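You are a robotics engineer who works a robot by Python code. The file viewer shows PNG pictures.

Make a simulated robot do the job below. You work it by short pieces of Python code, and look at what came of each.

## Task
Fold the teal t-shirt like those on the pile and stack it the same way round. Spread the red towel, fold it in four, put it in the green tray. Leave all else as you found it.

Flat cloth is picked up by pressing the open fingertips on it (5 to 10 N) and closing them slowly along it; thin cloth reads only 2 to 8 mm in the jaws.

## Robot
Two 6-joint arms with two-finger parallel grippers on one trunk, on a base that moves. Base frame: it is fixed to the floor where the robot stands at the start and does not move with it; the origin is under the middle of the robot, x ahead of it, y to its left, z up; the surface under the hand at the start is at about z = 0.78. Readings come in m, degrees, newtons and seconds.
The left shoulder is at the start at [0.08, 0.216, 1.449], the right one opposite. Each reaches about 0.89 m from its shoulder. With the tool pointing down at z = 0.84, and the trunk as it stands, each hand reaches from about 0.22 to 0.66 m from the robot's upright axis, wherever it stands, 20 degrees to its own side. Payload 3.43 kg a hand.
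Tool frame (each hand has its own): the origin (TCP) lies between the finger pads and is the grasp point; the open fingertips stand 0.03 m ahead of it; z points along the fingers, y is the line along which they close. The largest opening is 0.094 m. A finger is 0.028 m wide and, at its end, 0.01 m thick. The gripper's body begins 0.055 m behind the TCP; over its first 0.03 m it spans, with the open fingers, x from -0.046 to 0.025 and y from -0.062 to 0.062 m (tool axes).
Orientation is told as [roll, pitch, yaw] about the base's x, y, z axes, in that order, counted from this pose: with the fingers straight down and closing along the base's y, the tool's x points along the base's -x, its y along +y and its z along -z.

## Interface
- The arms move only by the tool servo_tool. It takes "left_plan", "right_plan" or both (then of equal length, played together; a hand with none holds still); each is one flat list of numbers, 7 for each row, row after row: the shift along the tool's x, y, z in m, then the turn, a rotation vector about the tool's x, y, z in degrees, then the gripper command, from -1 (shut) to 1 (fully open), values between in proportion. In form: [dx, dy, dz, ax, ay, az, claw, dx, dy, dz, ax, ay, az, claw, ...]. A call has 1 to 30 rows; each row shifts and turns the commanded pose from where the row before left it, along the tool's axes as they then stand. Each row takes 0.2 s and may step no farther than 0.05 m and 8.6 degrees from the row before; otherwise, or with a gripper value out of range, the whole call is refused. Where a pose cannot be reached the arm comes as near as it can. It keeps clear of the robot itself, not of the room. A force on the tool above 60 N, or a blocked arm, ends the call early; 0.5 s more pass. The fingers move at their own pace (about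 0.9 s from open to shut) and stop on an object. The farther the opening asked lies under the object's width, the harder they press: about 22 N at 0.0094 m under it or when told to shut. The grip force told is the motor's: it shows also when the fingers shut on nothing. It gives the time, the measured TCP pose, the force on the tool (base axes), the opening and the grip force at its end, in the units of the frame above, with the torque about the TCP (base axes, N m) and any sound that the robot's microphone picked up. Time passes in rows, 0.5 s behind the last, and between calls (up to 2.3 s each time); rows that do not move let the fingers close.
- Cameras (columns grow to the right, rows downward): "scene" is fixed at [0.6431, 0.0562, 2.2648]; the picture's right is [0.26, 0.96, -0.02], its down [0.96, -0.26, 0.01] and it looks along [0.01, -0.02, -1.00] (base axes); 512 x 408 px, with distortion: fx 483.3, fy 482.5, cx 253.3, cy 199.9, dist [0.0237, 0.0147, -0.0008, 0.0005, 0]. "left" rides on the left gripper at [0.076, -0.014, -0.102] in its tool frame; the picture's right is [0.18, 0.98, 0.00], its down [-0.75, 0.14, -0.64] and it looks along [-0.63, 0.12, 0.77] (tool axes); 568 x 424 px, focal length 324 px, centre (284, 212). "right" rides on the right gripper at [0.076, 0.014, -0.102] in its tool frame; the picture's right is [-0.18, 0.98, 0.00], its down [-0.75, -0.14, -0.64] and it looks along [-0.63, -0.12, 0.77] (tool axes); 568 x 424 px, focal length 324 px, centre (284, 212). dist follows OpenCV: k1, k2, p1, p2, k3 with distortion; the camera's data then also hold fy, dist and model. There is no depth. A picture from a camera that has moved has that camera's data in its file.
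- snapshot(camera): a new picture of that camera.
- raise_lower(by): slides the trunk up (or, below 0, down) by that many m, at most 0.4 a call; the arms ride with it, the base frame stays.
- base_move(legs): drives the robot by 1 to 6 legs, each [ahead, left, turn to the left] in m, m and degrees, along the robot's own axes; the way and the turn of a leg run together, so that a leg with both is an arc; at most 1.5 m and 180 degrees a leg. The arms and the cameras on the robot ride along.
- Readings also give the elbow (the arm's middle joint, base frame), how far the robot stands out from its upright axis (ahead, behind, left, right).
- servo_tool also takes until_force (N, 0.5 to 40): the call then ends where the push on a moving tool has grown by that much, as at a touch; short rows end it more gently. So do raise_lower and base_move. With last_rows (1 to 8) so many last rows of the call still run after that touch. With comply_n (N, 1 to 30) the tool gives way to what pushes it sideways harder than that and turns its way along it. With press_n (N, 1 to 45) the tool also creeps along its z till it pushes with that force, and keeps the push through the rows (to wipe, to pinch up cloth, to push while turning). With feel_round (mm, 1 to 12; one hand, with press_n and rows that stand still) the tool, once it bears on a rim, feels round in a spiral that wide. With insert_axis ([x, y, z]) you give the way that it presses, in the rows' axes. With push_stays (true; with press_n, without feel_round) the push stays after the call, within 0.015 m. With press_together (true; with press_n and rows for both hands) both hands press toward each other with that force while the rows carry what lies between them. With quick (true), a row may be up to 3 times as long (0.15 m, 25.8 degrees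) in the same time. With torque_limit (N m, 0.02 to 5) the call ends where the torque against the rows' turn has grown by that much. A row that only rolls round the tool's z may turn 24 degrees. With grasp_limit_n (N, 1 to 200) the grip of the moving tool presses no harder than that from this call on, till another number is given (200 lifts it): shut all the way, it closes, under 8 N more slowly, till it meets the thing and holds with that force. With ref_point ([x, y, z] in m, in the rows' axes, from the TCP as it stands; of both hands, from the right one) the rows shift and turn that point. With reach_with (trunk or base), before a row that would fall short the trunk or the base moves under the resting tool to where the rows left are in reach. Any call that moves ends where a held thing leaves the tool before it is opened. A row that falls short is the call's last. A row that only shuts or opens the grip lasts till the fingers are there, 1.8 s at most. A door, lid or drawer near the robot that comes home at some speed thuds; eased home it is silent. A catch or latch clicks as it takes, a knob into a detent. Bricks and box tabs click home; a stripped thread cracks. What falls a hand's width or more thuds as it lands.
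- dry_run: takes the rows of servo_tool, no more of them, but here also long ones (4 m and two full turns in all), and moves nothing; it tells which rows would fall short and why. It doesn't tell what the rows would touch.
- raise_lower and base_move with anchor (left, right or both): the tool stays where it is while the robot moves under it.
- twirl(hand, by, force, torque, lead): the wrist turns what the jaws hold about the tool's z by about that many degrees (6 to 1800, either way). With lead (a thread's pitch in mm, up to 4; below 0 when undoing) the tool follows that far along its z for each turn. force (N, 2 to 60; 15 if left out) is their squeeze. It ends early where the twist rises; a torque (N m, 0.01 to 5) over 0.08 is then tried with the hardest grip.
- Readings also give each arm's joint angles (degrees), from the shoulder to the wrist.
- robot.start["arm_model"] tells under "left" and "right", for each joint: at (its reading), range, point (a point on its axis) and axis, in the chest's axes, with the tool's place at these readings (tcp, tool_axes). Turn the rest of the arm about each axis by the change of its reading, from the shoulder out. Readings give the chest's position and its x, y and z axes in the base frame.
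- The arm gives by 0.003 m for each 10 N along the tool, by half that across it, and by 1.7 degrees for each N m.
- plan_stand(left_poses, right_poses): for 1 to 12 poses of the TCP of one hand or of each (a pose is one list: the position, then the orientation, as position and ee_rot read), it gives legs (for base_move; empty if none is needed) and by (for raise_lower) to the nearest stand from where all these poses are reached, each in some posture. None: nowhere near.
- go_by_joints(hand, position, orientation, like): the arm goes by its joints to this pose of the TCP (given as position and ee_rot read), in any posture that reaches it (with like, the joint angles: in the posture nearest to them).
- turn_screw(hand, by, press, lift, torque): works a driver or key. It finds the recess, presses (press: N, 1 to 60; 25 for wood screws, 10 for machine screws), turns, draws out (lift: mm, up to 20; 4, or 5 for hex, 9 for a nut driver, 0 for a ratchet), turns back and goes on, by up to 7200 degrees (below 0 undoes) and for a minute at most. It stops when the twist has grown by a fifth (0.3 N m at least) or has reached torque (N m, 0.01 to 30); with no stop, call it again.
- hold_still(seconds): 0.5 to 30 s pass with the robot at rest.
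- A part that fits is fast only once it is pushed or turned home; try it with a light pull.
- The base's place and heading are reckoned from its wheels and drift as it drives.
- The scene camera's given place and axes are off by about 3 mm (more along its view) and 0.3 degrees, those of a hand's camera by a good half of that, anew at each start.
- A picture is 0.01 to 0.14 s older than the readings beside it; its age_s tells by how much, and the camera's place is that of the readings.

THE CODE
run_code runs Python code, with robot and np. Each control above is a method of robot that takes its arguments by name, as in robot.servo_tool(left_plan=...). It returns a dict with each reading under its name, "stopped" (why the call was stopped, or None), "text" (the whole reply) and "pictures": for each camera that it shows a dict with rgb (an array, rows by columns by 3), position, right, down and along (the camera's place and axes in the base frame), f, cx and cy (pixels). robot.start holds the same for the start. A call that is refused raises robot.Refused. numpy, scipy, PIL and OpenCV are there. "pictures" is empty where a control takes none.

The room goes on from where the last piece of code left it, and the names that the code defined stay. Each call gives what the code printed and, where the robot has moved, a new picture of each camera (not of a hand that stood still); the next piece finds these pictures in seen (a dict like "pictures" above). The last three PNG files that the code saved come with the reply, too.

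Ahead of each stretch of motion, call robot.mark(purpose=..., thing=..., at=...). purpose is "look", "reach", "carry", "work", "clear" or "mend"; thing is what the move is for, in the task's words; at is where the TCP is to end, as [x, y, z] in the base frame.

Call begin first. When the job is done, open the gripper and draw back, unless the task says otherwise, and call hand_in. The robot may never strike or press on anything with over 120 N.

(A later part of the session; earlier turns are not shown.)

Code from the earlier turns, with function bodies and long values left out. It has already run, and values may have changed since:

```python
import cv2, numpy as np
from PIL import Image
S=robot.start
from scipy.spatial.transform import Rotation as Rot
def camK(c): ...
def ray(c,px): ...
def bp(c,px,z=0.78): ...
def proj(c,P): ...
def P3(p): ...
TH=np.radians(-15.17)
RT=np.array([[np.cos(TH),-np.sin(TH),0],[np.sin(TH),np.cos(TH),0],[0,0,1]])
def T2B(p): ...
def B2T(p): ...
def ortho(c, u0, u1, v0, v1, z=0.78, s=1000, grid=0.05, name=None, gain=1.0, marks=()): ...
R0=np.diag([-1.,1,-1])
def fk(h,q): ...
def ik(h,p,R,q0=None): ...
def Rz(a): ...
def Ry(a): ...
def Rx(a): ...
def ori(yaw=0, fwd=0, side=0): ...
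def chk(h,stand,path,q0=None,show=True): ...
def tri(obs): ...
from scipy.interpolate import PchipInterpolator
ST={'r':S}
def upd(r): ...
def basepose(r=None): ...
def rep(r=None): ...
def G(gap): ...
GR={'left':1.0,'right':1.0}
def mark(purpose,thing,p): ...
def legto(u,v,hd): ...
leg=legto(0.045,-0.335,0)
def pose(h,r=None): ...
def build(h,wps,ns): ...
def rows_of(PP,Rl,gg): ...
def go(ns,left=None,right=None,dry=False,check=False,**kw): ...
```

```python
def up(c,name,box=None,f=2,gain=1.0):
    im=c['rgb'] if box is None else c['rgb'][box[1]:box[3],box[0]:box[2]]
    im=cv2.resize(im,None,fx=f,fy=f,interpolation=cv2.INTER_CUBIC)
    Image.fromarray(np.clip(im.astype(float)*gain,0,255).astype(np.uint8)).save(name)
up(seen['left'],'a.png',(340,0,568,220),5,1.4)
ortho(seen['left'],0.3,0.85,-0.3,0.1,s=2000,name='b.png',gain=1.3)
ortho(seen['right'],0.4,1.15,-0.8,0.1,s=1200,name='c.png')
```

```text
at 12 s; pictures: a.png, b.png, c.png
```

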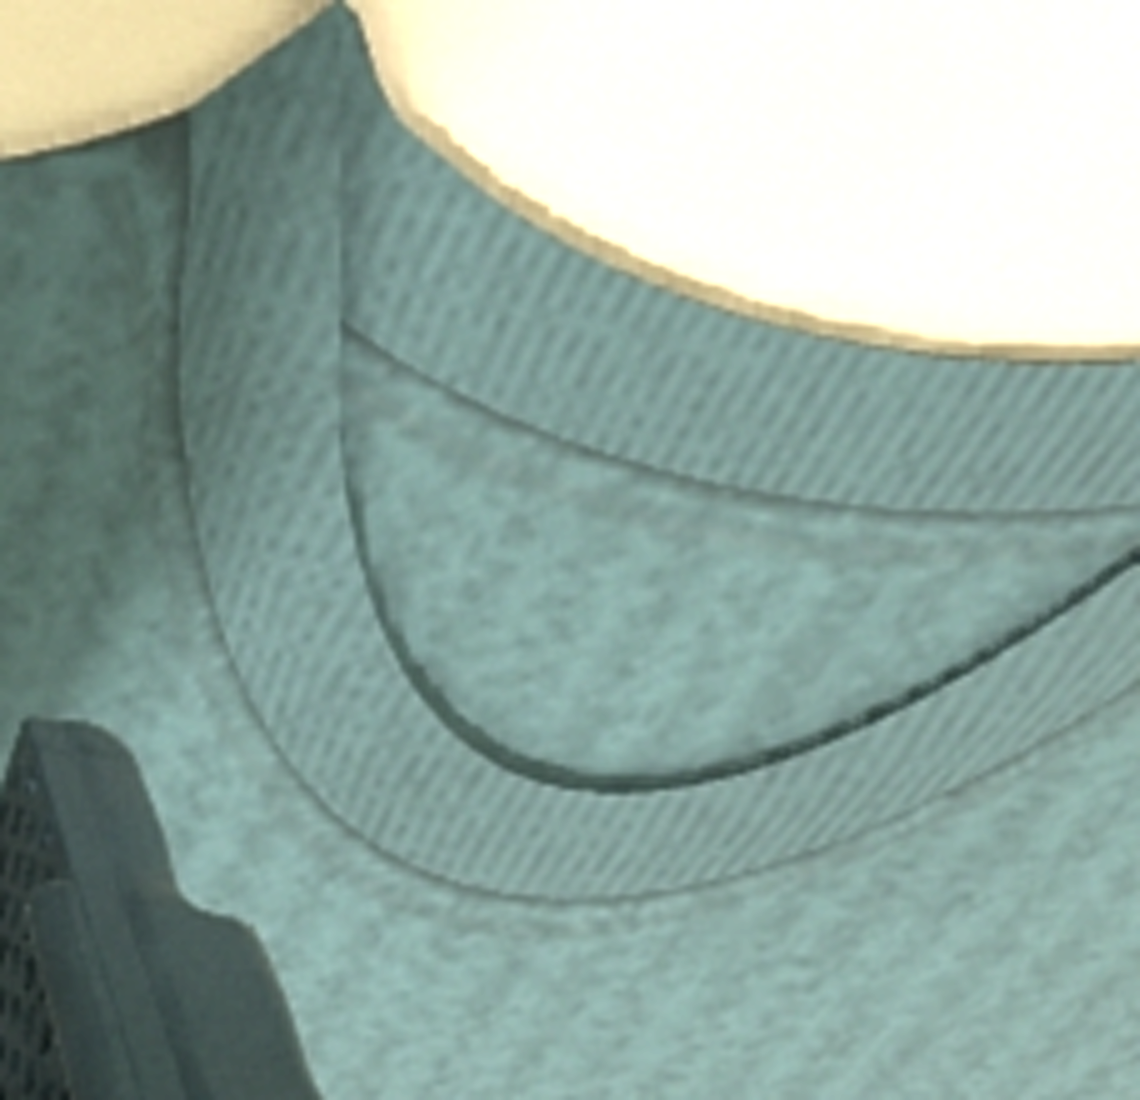

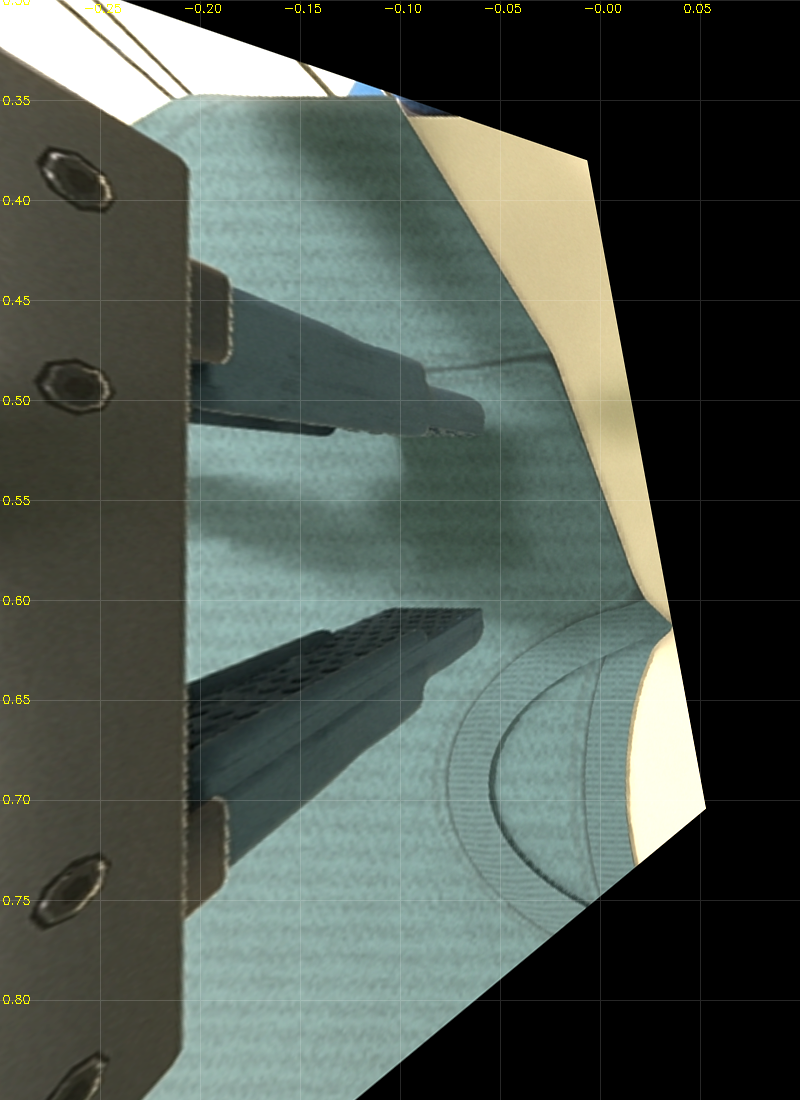

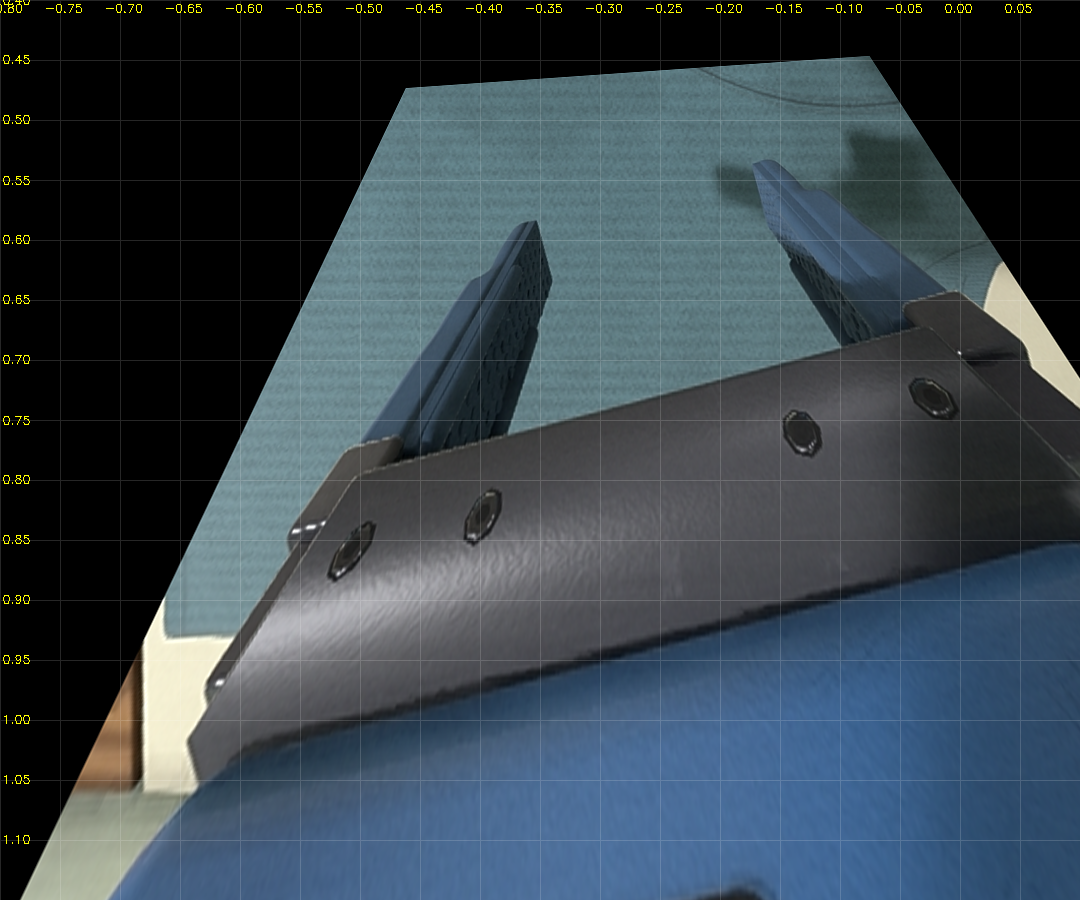

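```python
mark('reach','teal t-shirt',(0.548,-0.64,0.81))
go(8,right=[((0.53,-0.55,0.95),ori(15),0.07)])
```

```text
t 14.0 stopped None base [ 0.048 -0.336 -0.63   1.449]
  left [ 0.5504 -0.0256  0.8998] ypr [-90.3   0.    0.2] F [-0.1 -0.9 -2. ] gap 0.0499 gf 0.0 q [  13   13    0   84    0  -97 -103]
  right [ 0.5302 -0.5496  0.9506] ypr [15.   0.1  0.2] F [0.6 2.2 0.9] gap 0.0701 gf 0.1 q [  -1    9    0   98    0 -107  -14]
  | right joints allow a turn about the tool's z of: [180.0, -150.0]
at 14 s; pictures: scene, right
```

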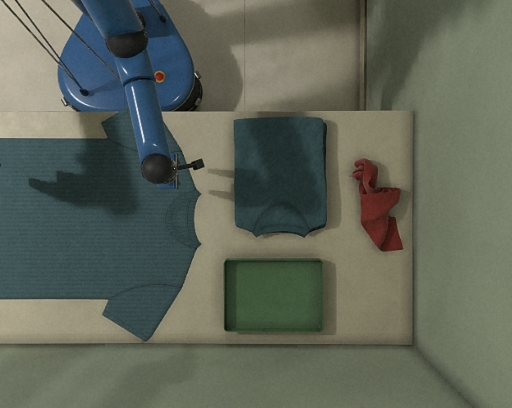

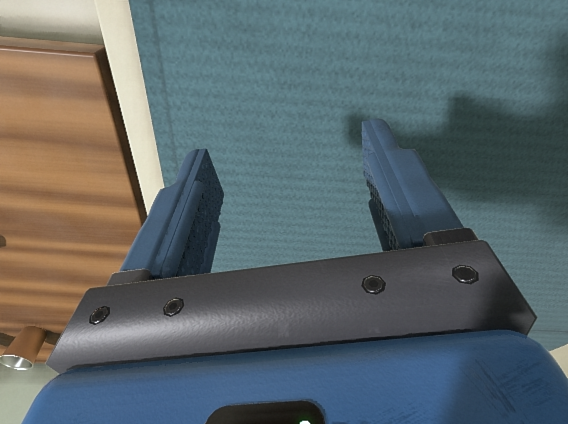

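```python
mark('reach','teal t-shirt',(0.548,-0.64,0.81))
go([8,3],left=[((0.549,-0.025,0.86),ori(-90),0.05),((0.549,-0.025,0.822),ori(-90),0.05)],
        right=[((0.549,-0.635,0.87),ori(75),0.05),((0.549,-0.641,0.822),ori(90),0.05)])
```

```text
t 16.8 stopped None base [ 0.048 -0.336 -0.63   1.449]
  left [ 0.5485 -0.0252  0.822 ] ypr [-90.    0.    0.1] F [ 0.2 -0.7 -0.7] gap 0.0499 gf 0.1 q [  13   14    0   68    0  -82 -103]
  right [ 0.5491 -0.6422  0.8223] ypr [90.2  0.2 -0.1] F [-0.3 -0.1  1.6] gap 0.0501 gf 0.1 q [  11   14    0   68    0  -82 -102]
  | left joints allow a turn about the tool's z of: [70.0, -270.0]
  | right joints allow a turn about the tool's z of: [270.0, -70.0]
at 17 s; pictures: scene, right, left
```

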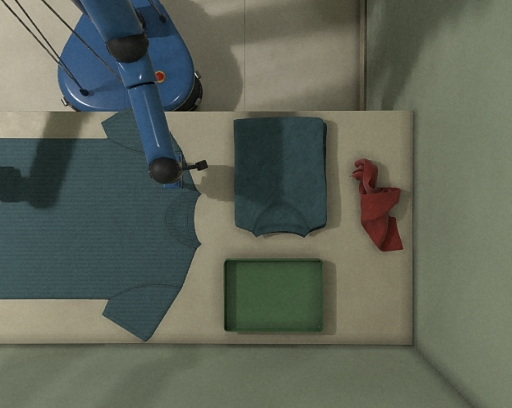

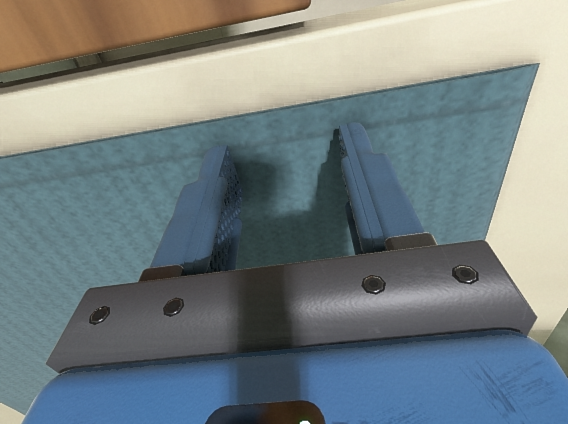

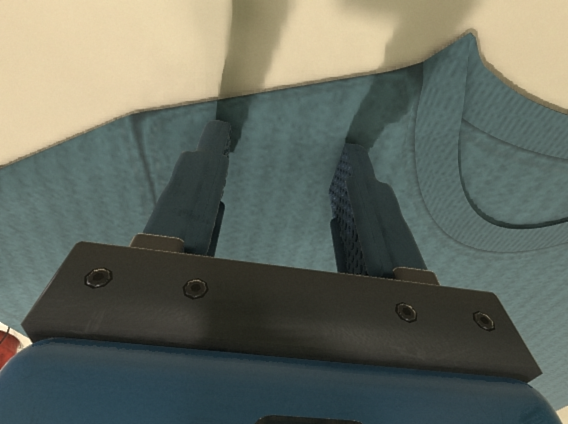

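```python
print(B2T(bp(seen['right'],[(539,64),(0,157),(487,240)],0.783)).round(4))
print(B2T(bp(seen['left'],[(472,30),(135,112)],0.783)).round(4))
def press(hands,n=7,rows=6,**kw):
    a={h+'_plan':[0,0,0,0,0,0,GR[h]]*rows for h in hands}
    r=upd(robot.servo_tool(**a,press_n=n,**kw)); rep(); return r
def pinch(hands,n=7,wait=6,close=8,end=2,**kw):
    a={}
    for h in hands:
        g=[GR[h]]*wait+list(np.linspace(GR[h],-1,close+1)[1:])+[-1]*end
        a[h+'_plan']=[float(x) for gi in g for x in (0,0,0,0,0,0,gi)]
    r=upd(robot.servo_tool(**a,press_n=n,**kw))
    for h in hands: GR[h]=-1.0
    rep(); return r
mark('work','teal t-shirt',(0.549,-0.64,0.81))
pinch(['left','right'],7,wait=8,close=9)
```

```text
[[ 0.4374 -0.6617  0.783 ]
 [ 0.6892 -0.6629  0.783 ]
 [ 0.4367 -0.5578  0.783 ]]
[[ 0.6121  0.0368  0.783 ]
 [ 0.4795 -0.022   0.783 ]]
t 27.6 stopped None base [ 0.048 -0.336 -0.63   1.449]
  left [ 0.549  -0.025   0.8124] ypr [-90.1   0.    0.4] F [ 1.2 -0.6  5.8] gap 0.0079 gf 2.8 q [  13   15    0   66    0  -80 -103]
  right [ 0.5491 -0.6421  0.8128] ypr [90.1  0.1 -0.4] F [-2.4  1.1  8.9] gap 0.0072 gf 3.7 q [  11   15    0   65    0  -80 -102]
  | left joints allow a turn about the tool's z of: [70.0, -270.0]
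  | right joints allow a turn about the tool's z of: [270.0, -70.0]
at 28 s; pictures: scene, right, left
```

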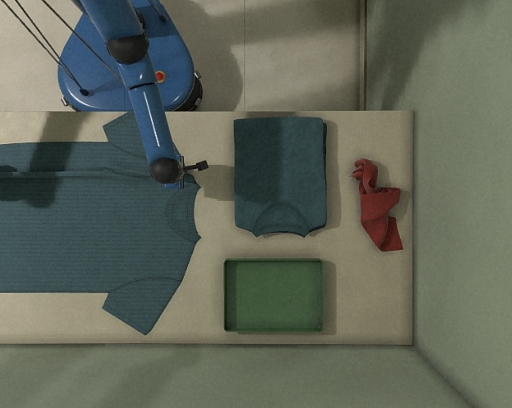

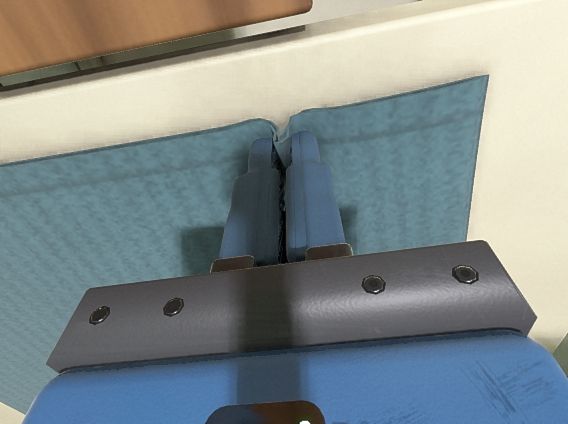

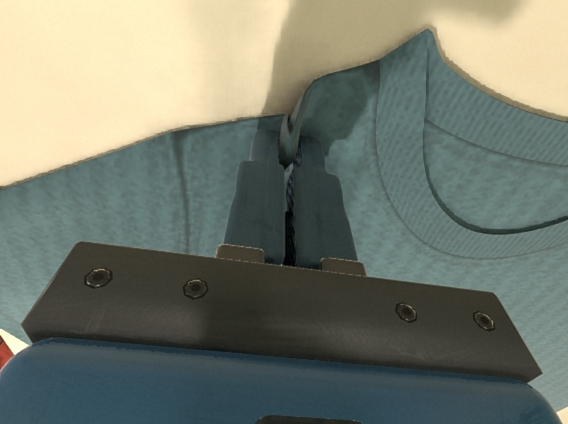

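```python
r=upd(robot.hold_still(seconds=1.0)); rep()
a=robot.snapshot(camera='right')['pictures']['right']; b=robot.snapshot(camera='left')['pictures']['left']
up(a,'a.png',(210,80,360,200),7,1.2); up(b,'b.png',(220,60,370,190),7,1.8)
```

```text
t 28.6 stopped None base [ 0.048 -0.336 -0.63   1.449]
  left [ 0.549  -0.025   0.8123] ypr [-90.1   0.    0.4] F [ 1.3 -0.5  6. ] gap 0.0081 gf 2.6 q [  13   15    0   66    0  -80 -103]
  right [ 0.549  -0.642   0.8128] ypr [90.1  0.1 -0.4] F [-2.3  1.   8.4] gap 0.0072 gf 4.3 q [  11   15    0   65    0  -80 -102]
at 29 s; pictures: scene, a.png, b.png
```

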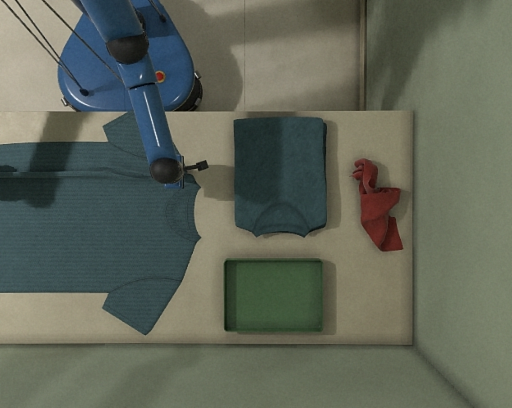

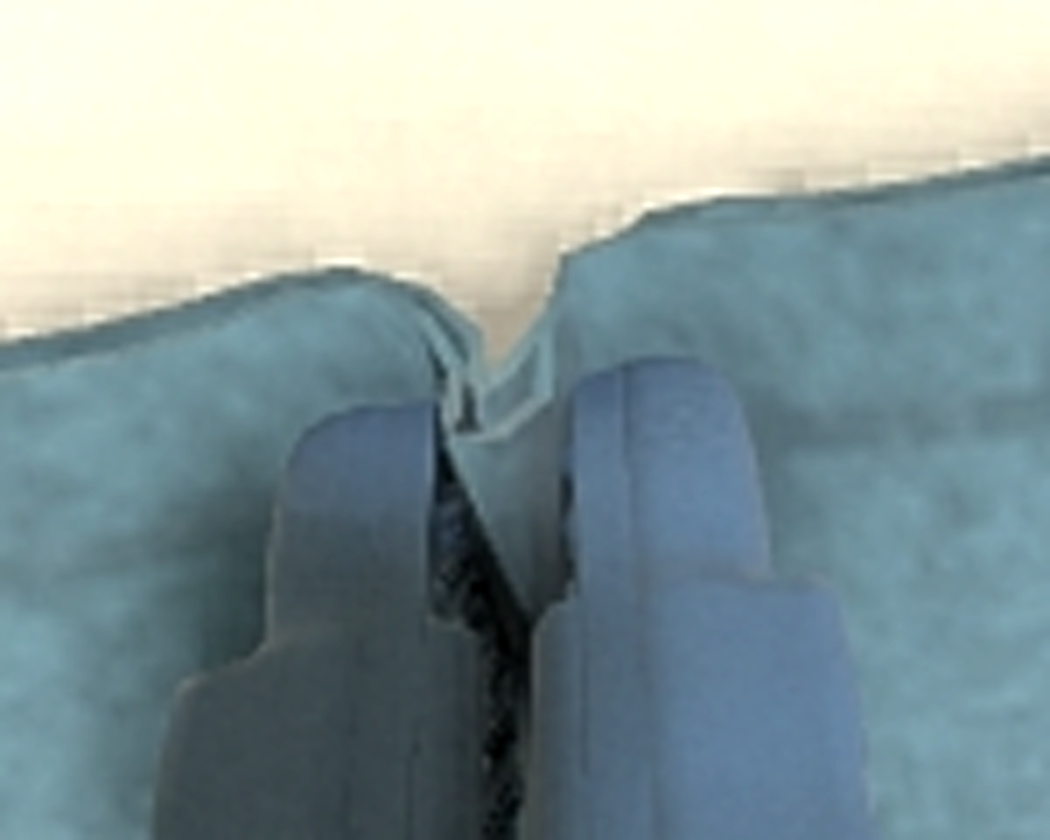

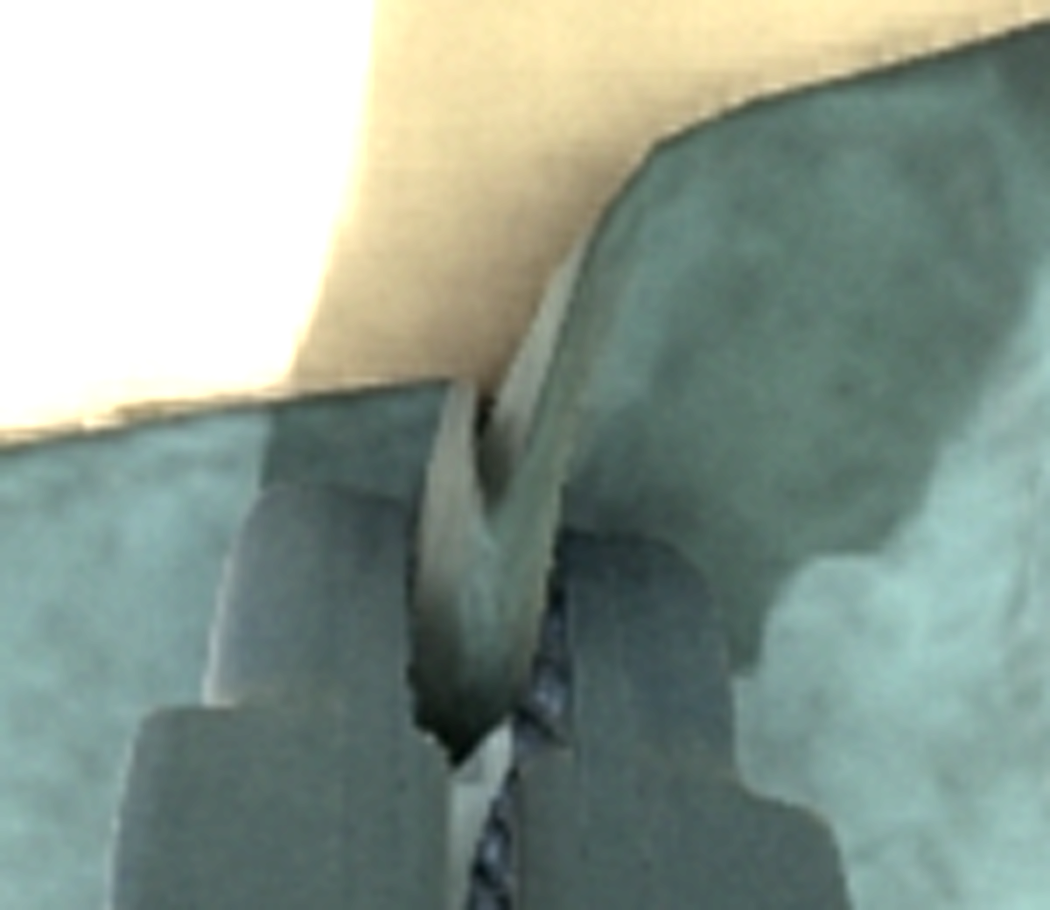

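```python
vl,vr=-0.025,-0.642
def both(pl,pr=None): pass
L=[((0.555,vl+0.001,0.85),ori(-90)),((0.60,vl+0.003,0.96),ori(-90)),((0.655,vl+0.004,1.055),ori(-90,5))]
R=[((0.555,vr-0.001,0.85),ori(90)),((0.60,vr-0.003,0.96),ori(90)),((0.655,vr-0.004,1.055),ori(90,5))]
go([3,5,6],left=L,right=R,dry=True)
mark('work','teal t-shirt',R[-1][0])
go([3,5,6],left=L,right=R)
```

```text
left max step 0.026 0.8
right max step 0.027 0.8
every row is in reach
t 32.0 stopped None base [ 0.048 -0.336 -0.63   1.449]
  left [ 0.6567 -0.0212  1.051 ] ypr [-89.9  -0.1   4.5] F [ 1.2 -2.6 -1.6] gap 0.0039 gf 20.6 q [  12   31    0   83    1 -110 -101]
  right [ 0.6561 -0.6449  1.0516] ypr [90.1  0.  -4.8] F [-0.2  2.   0.3] gap 0.0042 gf 21.9 q [  10   31    0   83    1 -110 -100]
  | left joints allow a turn about the tool's z of: [70.0, -270.0]
  | right joints allow a turn about the tool's z of: [270.0, -70.0]
at 32 s; pictures: scene, right, left
```

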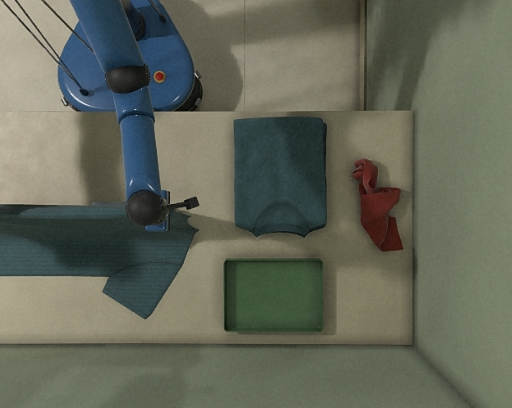

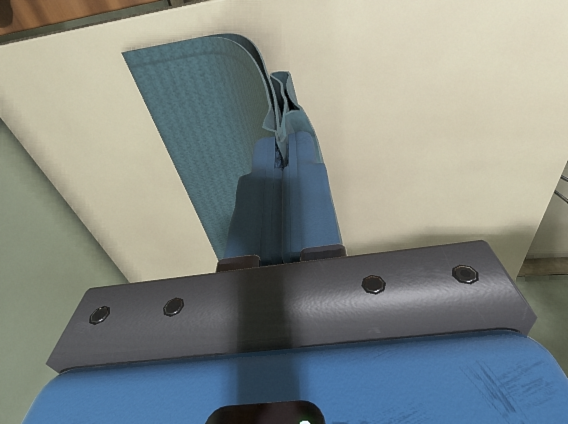

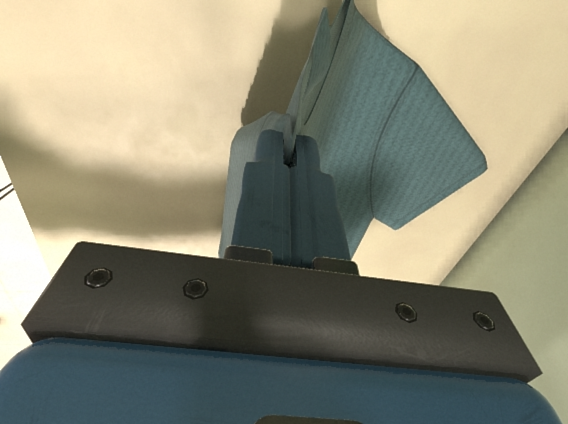

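```python
up(seen['right'],'a.png',(200,10,380,200),5,1.2); up(seen['left'],'b.png',(190,0,420,270),4,1.3)
ortho(seen['scene'],0.3,1.1,-0.6,0.2,s=1200,name='c.png',gain=1.5)
```

```text
at 32 s; pictures: a.png, b.png, c.png
```

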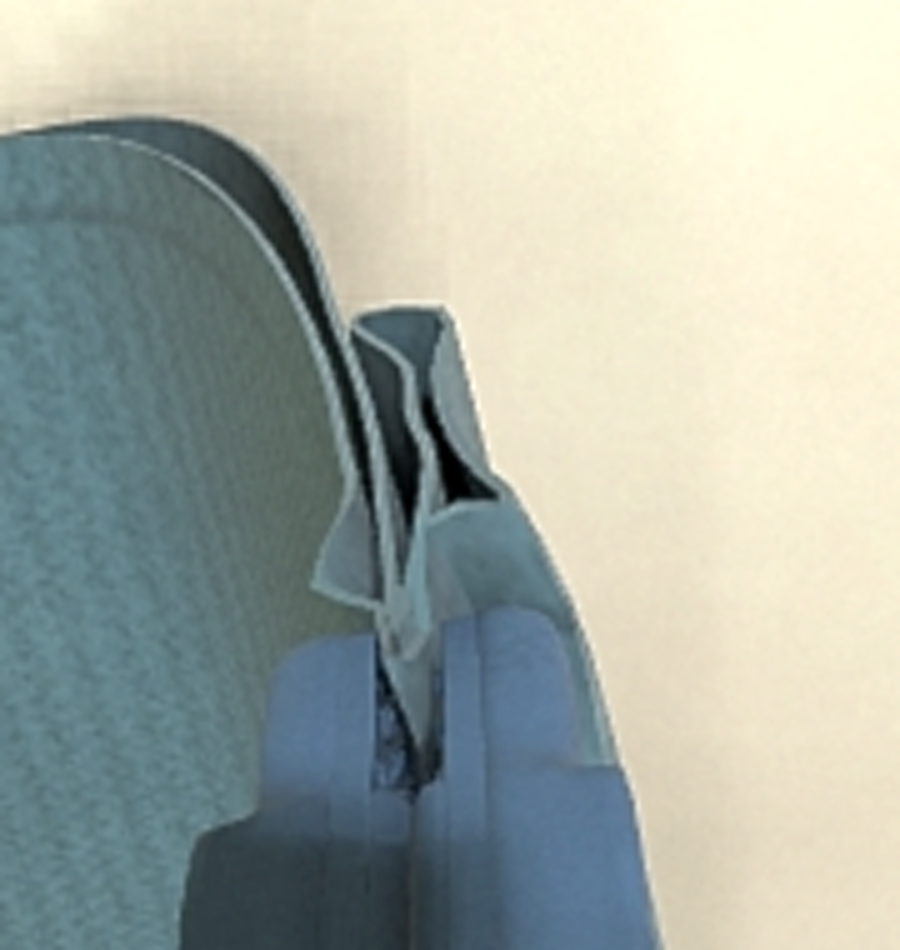

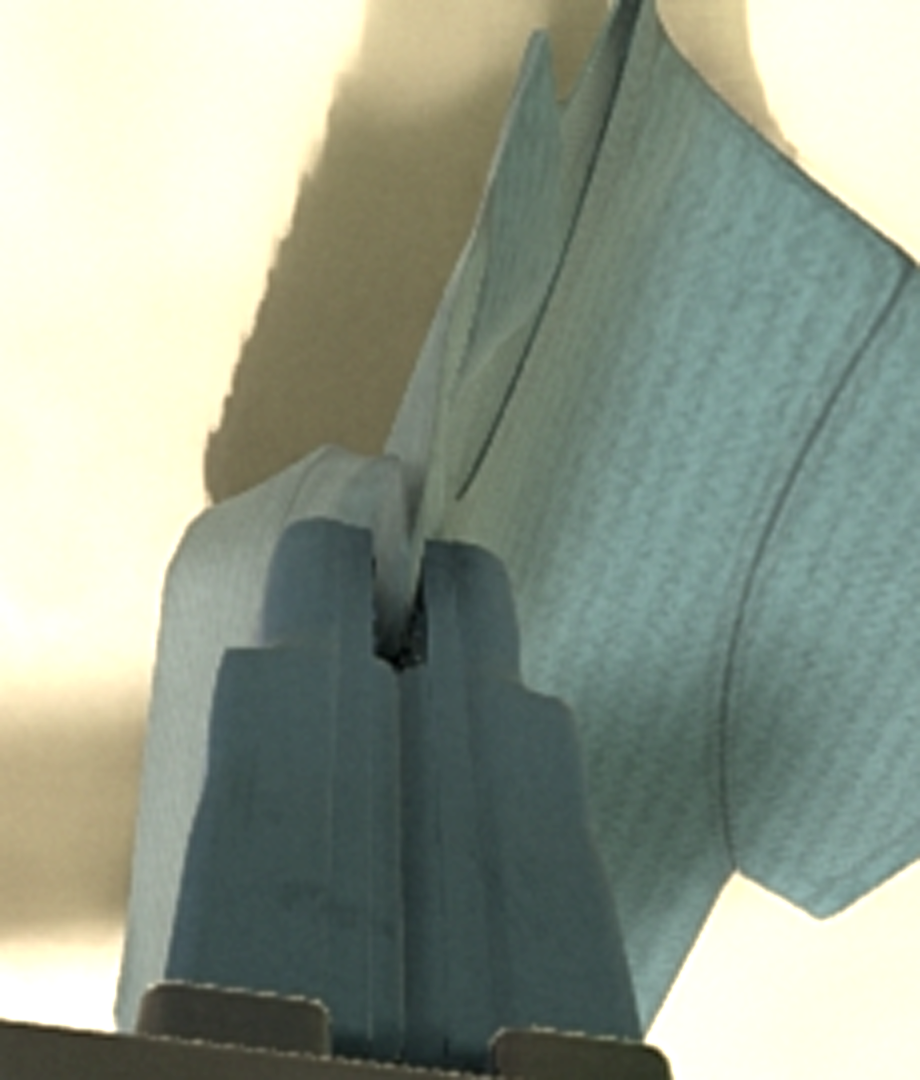

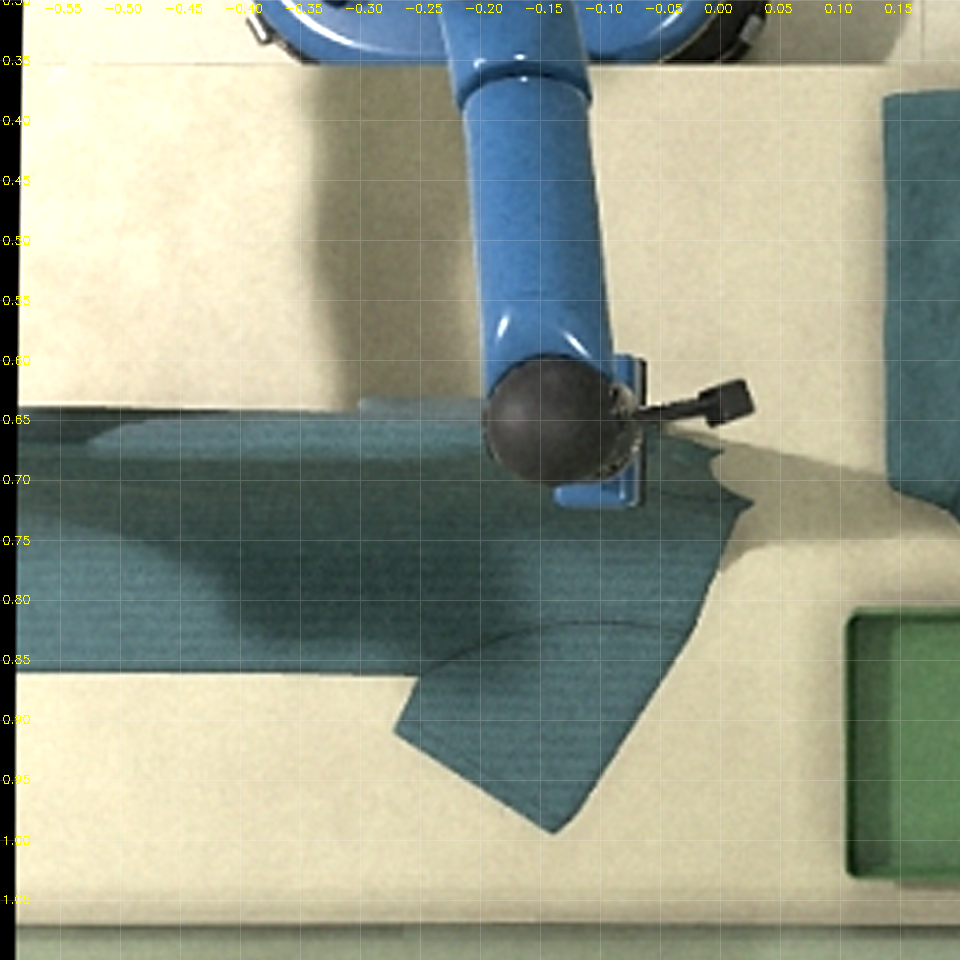

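```python
vl,vr=-0.022,-0.645
prof=[(0.605,1.03,5),(0.505,0.925,8),(0.43,0.845,12),(0.405,0.824,15)]
L=[((u,vl,z),ori(-90,f)) for u,z,f in prof]; R=[((u,vr,z),ori(90,f)) for u,z,f in prof]
go([4,7,6,3],left=L,right=R,dry=True)
mark('work','teal t-shirt',R[-1][0])
go([4,7,6,3],left=L,right=R)
ortho(robot.snapshot(camera='scene')['pictures']['scene'],0.3,1.1,-0.6,0.2,s=1200,name='c.png',gain=1.5);
```

```text
left max step 0.023 1.0
right max step 0.023 1.0
every row is in reach
t 37.8 stopped None base [ 0.048 -0.336 -0.63   1.449]
  left [ 0.4054 -0.022   0.8236] ypr [-90.1   0.2  14.9] F [ 0.9 -0.5 -0.9] gap 0.0038 gf 20.3 q [  24  -16    0  100    6  -70 -115]
  right [ 0.405  -0.6452  0.8247] ypr [ 90.   -0.  -15.1] F [-0.3  1.5  2.1] gap 0.0042 gf 22.2 q [  21  -16    0  100    6  -70 -113]
  | left joints allow a turn about the tool's z of: [50.0, -280.0]
  | right joints allow a turn about the tool's z of: [280.0, -60.0]
at 38 s; pictures: scene, right, left, c.png
```

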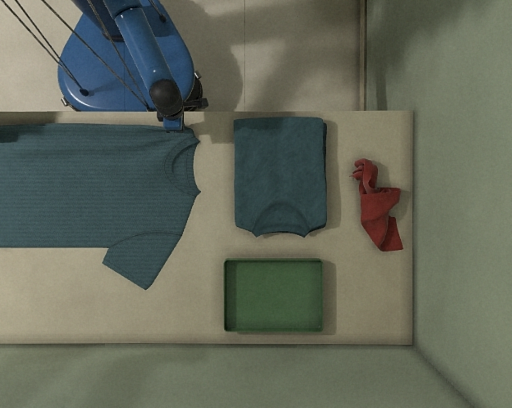

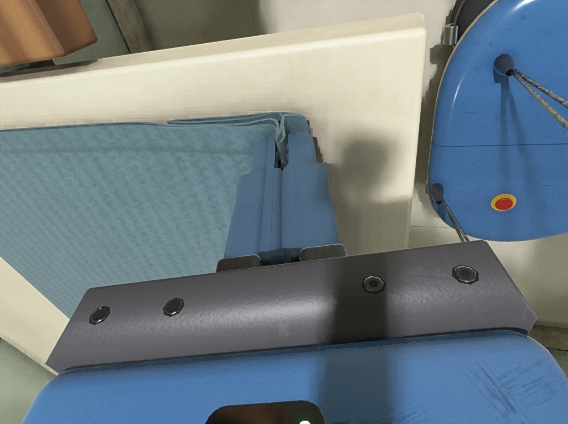

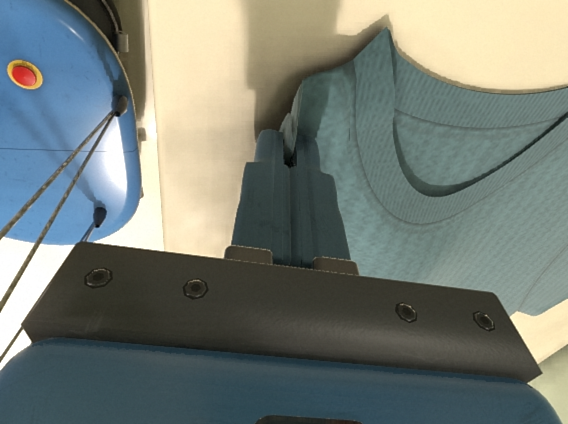

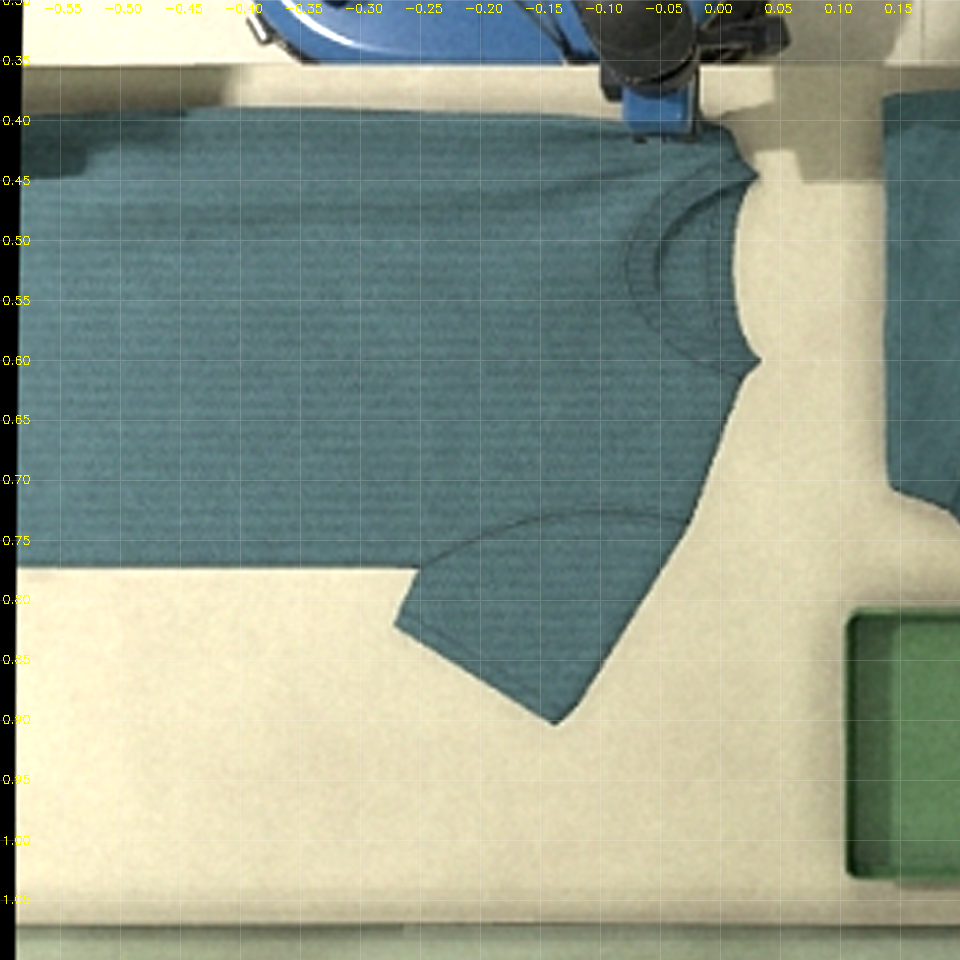

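```python
for zc in (1.40,1.41):
    print(zc); st=(0.048,-0.336,-0.63,zc)
    for h,v,y in (('left',-0.025,-90),('right',-0.642,90)):
        for u,z,f in ((0.664,0.812,0),(0.6,0.88,0),(0.54,0.94,5),(0.47,1.0,15),(0.41,1.045,18),(0.41,1.045,25),(0.41,1.045,32)):
            chk(h,st,[((u,v,z),ori(y,f))],q0=[10,0,0,100,0,-100,-100])
print(B2T(bp(seen['left'],[(388,26)],0.784)).round(4))
ortho(seen['right'],0.33,0.85,-0.72,-0.4,s=2500,name='a.png',z=0.784);
```

```text
1.4
left [ 0.664 -0.025  0.812] [  11   36   40    0  -76 -100] 
left [ 0.6   -0.025  0.88 ] [  12   20   79    0  -99 -102] 
left [ 0.54  -0.025  0.94 ] [  14   10  104    1 -109 -103] 
left [ 0.47  -0.025  1.   ] [  19   -2  129    5 -113 -106] 
left [ 0.41  -0.025  1.045] [  25  -10  145    8 -115 -109] ERR 0.002 3.1
left [ 0.41  -0.025  1.045] [  27  -12  146   12 -111 -110] 
left [ 0.41  -0.025  1.045] [  30  -17  147   15 -101 -112] 
right [ 0.664 -0.642  0.812] [  9  37  38   0 -75 -99] 
right [ 0.6   -0.642  0.88 ] [  10   21   78    0  -99 -101] 
right [ 0.54  -0.642  0.94 ] [  12   10  103    1 -109 -102] 
right [ 0.47  -0.642  1.   ] [  16   -1  128    5 -112 -105] 
right [ 0.41  -0.642  1.045] [  22   -9  144    8 -115 -108] ERR 0.002 3.0
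right [ 0.41  -0.642  1.045] [  24  -12  146   11 -110 -109] 
right [ 0.41  -0.642  1.045] [  26  -17  147   14 -101 -111] 
1.41
left [ 0.664 -0.025  0.812] [  11   37   36    0  -73 -100] 
left [ 0.6   -0.025  0.88 ] [  12   20   77    0  -97 -102] 
left [ 0.54  -0.025  0.94 ] [  14    9  103    1 -107 -103] 
left [ 0.47  -0.025  1.   ] [  19   -3  127    5 -111 -106] 
left [ 0.41  -0.025  1.045] [  25  -10  143    8 -115 -109] ERR 0.001 1.5
left [ 0.41  -0.025  1.045] [  27  -13  145   11 -108 -111] 
left [ 0.41  -0.025  1.045] [  30  -18  146   15  -99 -113] 
right [ 0.664 -0.642  0.812] [  9  39  33   0 -72 -99] 
right [ 0.6   -0.642  0.88 ] [  10   21   76    0  -97 -101] 
right [ 0.54  -0.642  0.94 ] [  12   10  102    1 -107 -102] 
right [ 0.47  -0.642  1.   ] [  16   -2  127    5 -110 -105] 
right [ 0.41  -0.642  1.045] [  21   -9  143    7 -115 -108] ERR 0.001 1.4
right [ 0.41  -0.642  1.045] [  24  -13  144   11 -108 -109] 
right [ 0.41  -0.642  1.045] [  26  -18  146   14  -98 -111] 
[[0.4516 0.0338 0.784 ]]
at 38 s; pictures: a.png
```

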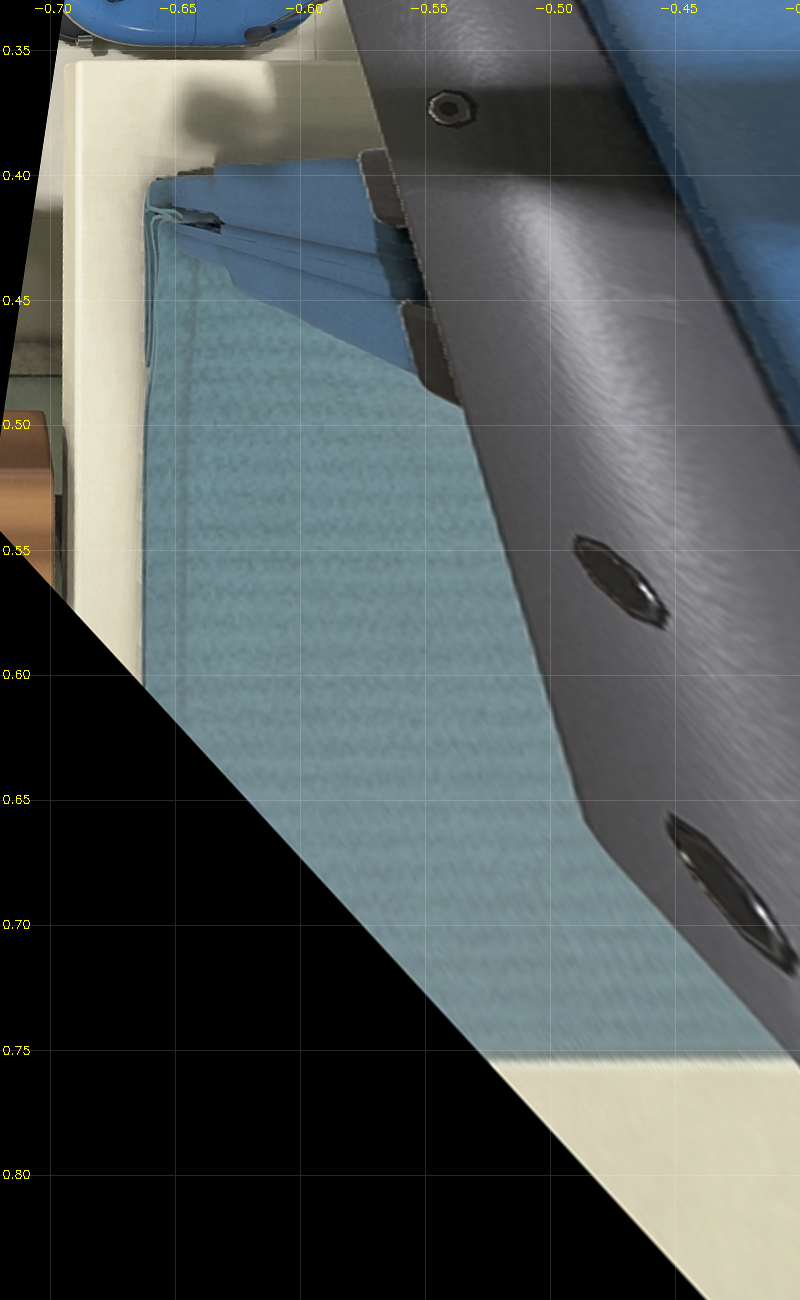

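```python
vl,vr=-0.024,-0.642
mark('clear','teal t-shirt',(0.40,vr,0.87))
prof=[(0.397,0.826,15,0.035),(0.40,0.87,12,0.05)]
go([3,3],left=[((u,-0.022,z),ori(-90,f),g) for u,z,f,g in prof],right=[((u,-0.645,z),ori(90,f),g) for u,z,f,g in prof])
mark('reach','teal t-shirt',(0.664,vr,0.812))
prof=[(0.53,0.885,5,0.05),(0.664,0.865,0,0.05)]
go([4,4],left=[((u,vl,z),ori(-90,f),g) for u,z,f,g in prof],right=[((u,vr,z),ori(90,f),g) for u,z,f,g in prof])
r=upd(robot.raise_lower(by=-0.04)); rep()
ortho(robot.snapshot(camera='scene')['pictures']['scene'],0.3,1.1,-0.6,0.2,s=1200,name='c.png',gain=1.5);
```

```text
t 39.4 stopped None base [ 0.048 -0.336 -0.63   1.449]
  left [ 0.3993 -0.0216  0.8697] ypr [-89.7  -0.1  12.4] F [ 0.9  0.9 -2.9] gap 0.0503 gf 0.0 q [  24  -17    0  110    5  -81 -114]
  right [ 0.3996 -0.6445  0.8698] ypr [ 90.1   0.  -12.2] F [0.4 1.6 0. ] gap 0.0501 gf 0.1 q [  21  -17    0  110    4  -82 -112]
  | left joints allow a turn about the tool's z of: [50.0, -280.0]
  | right joints allow a turn about the tool's z of: [280.0, -60.0]
t 41.7 stopped None base [ 0.048 -0.336 -0.63   1.449]
  left [ 0.6636 -0.0248  0.8649] ypr [-90.    0.2  -0.2] F [ 1.3 -0.8 -1.1] gap 0.0503 gf 0.1 q [  11   37    0   39    0  -76 -100]
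  right [ 0.6637 -0.6426  0.8648] ypr [90.   0.1  0.1] F [-0.5  1.5  1.2] gap 0.0501 gf 0.2 q [  9  38   0  37   0 -75 -99]
  | left joints allow a turn about the tool's z of: [70.0, -270.0]
  | right joints allow a turn about the tool's z of: [270.0, -70.0]
t 42.8 stopped None base [ 0.048 -0.336 -0.63   1.409]
  left [ 0.6644 -0.0248  0.8245] ypr [-90.    0.2  -0.2] F [ 0.3  0.3 -0.5] gap 0.0503 gf 0.2 q [  11   37    0   38    0  -76 -100]
  right [ 0.664  -0.6435  0.8246] ypr [90.   0.1  0.2] F [0.5 0.2 1.1] gap 0.0501 gf 0.0 q [  9  38   0  37   0 -76 -99]
at 43 s; pictures: scene, right, left, c.png
```

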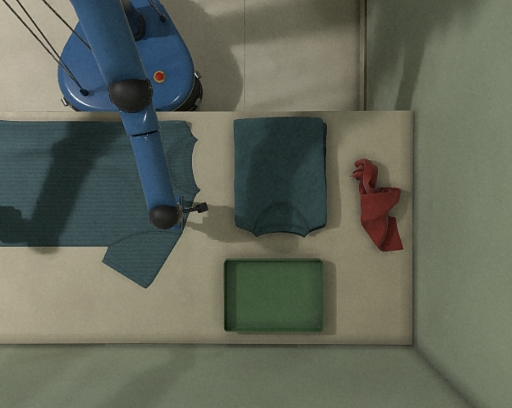

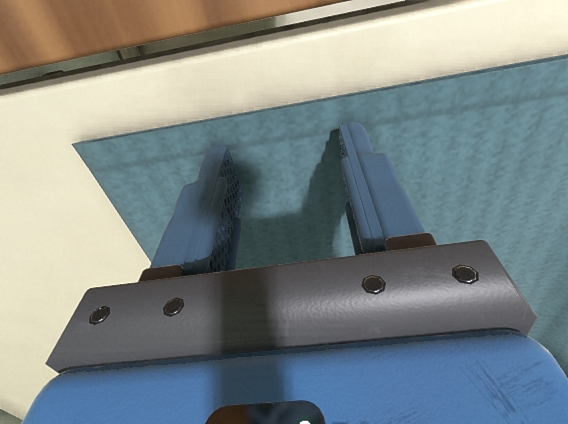

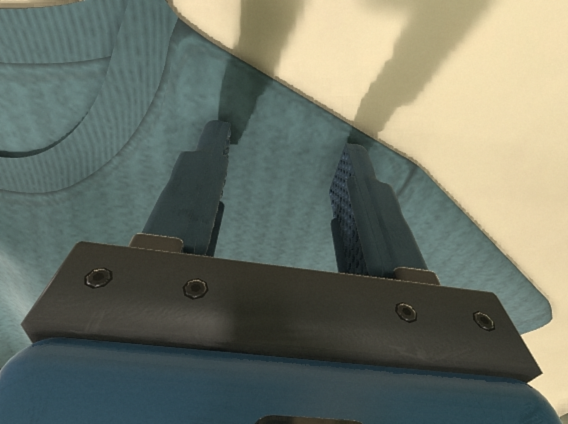

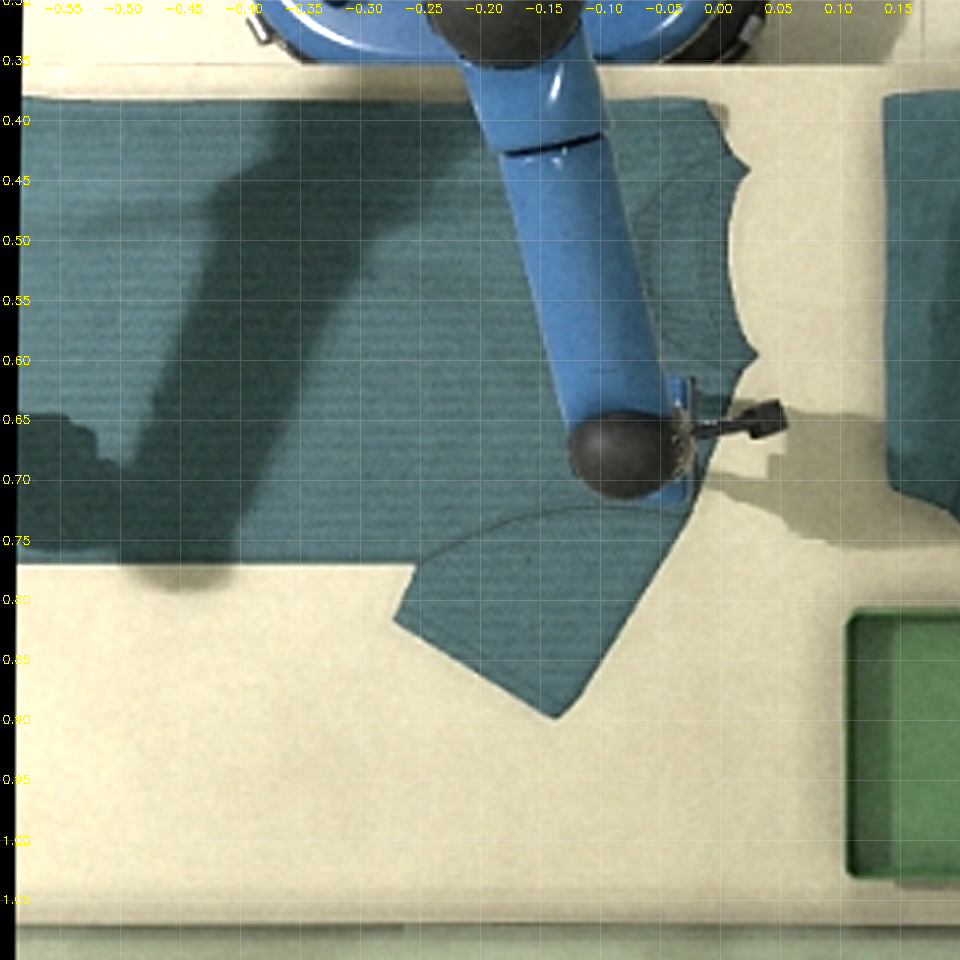

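```python
print(B2T(bp(seen['right'],[(72,144),(568,54)],0.783)).round(4))
mark('work','teal t-shirt',(0.664,-0.642,0.812))
pinch(['left','right'],7,wait=6,close=8,end=1)
a=robot.snapshot(camera='right')['pictures']['right']; up(a,'a.png',(210,80,360,200),6,1.2)
ortho(robot.snapshot(camera='scene')['pictures']['scene'],0.3,1.1,-0.6,0.2,s=1200,name='c.png',gain=1.5);
```

```text
[[ 0.7655 -0.6636  0.783 ]
 [ 0.5395 -0.6634  0.783 ]]
t 52.4 stopped None base [ 0.048 -0.336 -0.63   1.409]
  left [ 0.6646 -0.024   0.8123] ypr [-90.1  -0.2  -0.1] F [ 0.5 -1.   7.2] gap 0.0079 gf 4.6 q [  11   40    0   30    0  -71 -100]
  right [ 0.6642 -0.6436  0.8128] ypr [90.   0.2  0. ] F [2.5 1.8 6.5] gap 0.0073 gf 3.5 q [  9  40   0  30   0 -71 -99]
  | left joints allow a turn about the tool's z of: [70.0, -270.0]
  | right joints allow a turn about the tool's z of: [270.0, -70.0]
at 52 s; pictures: scene, right, left, a.png, c.png
```

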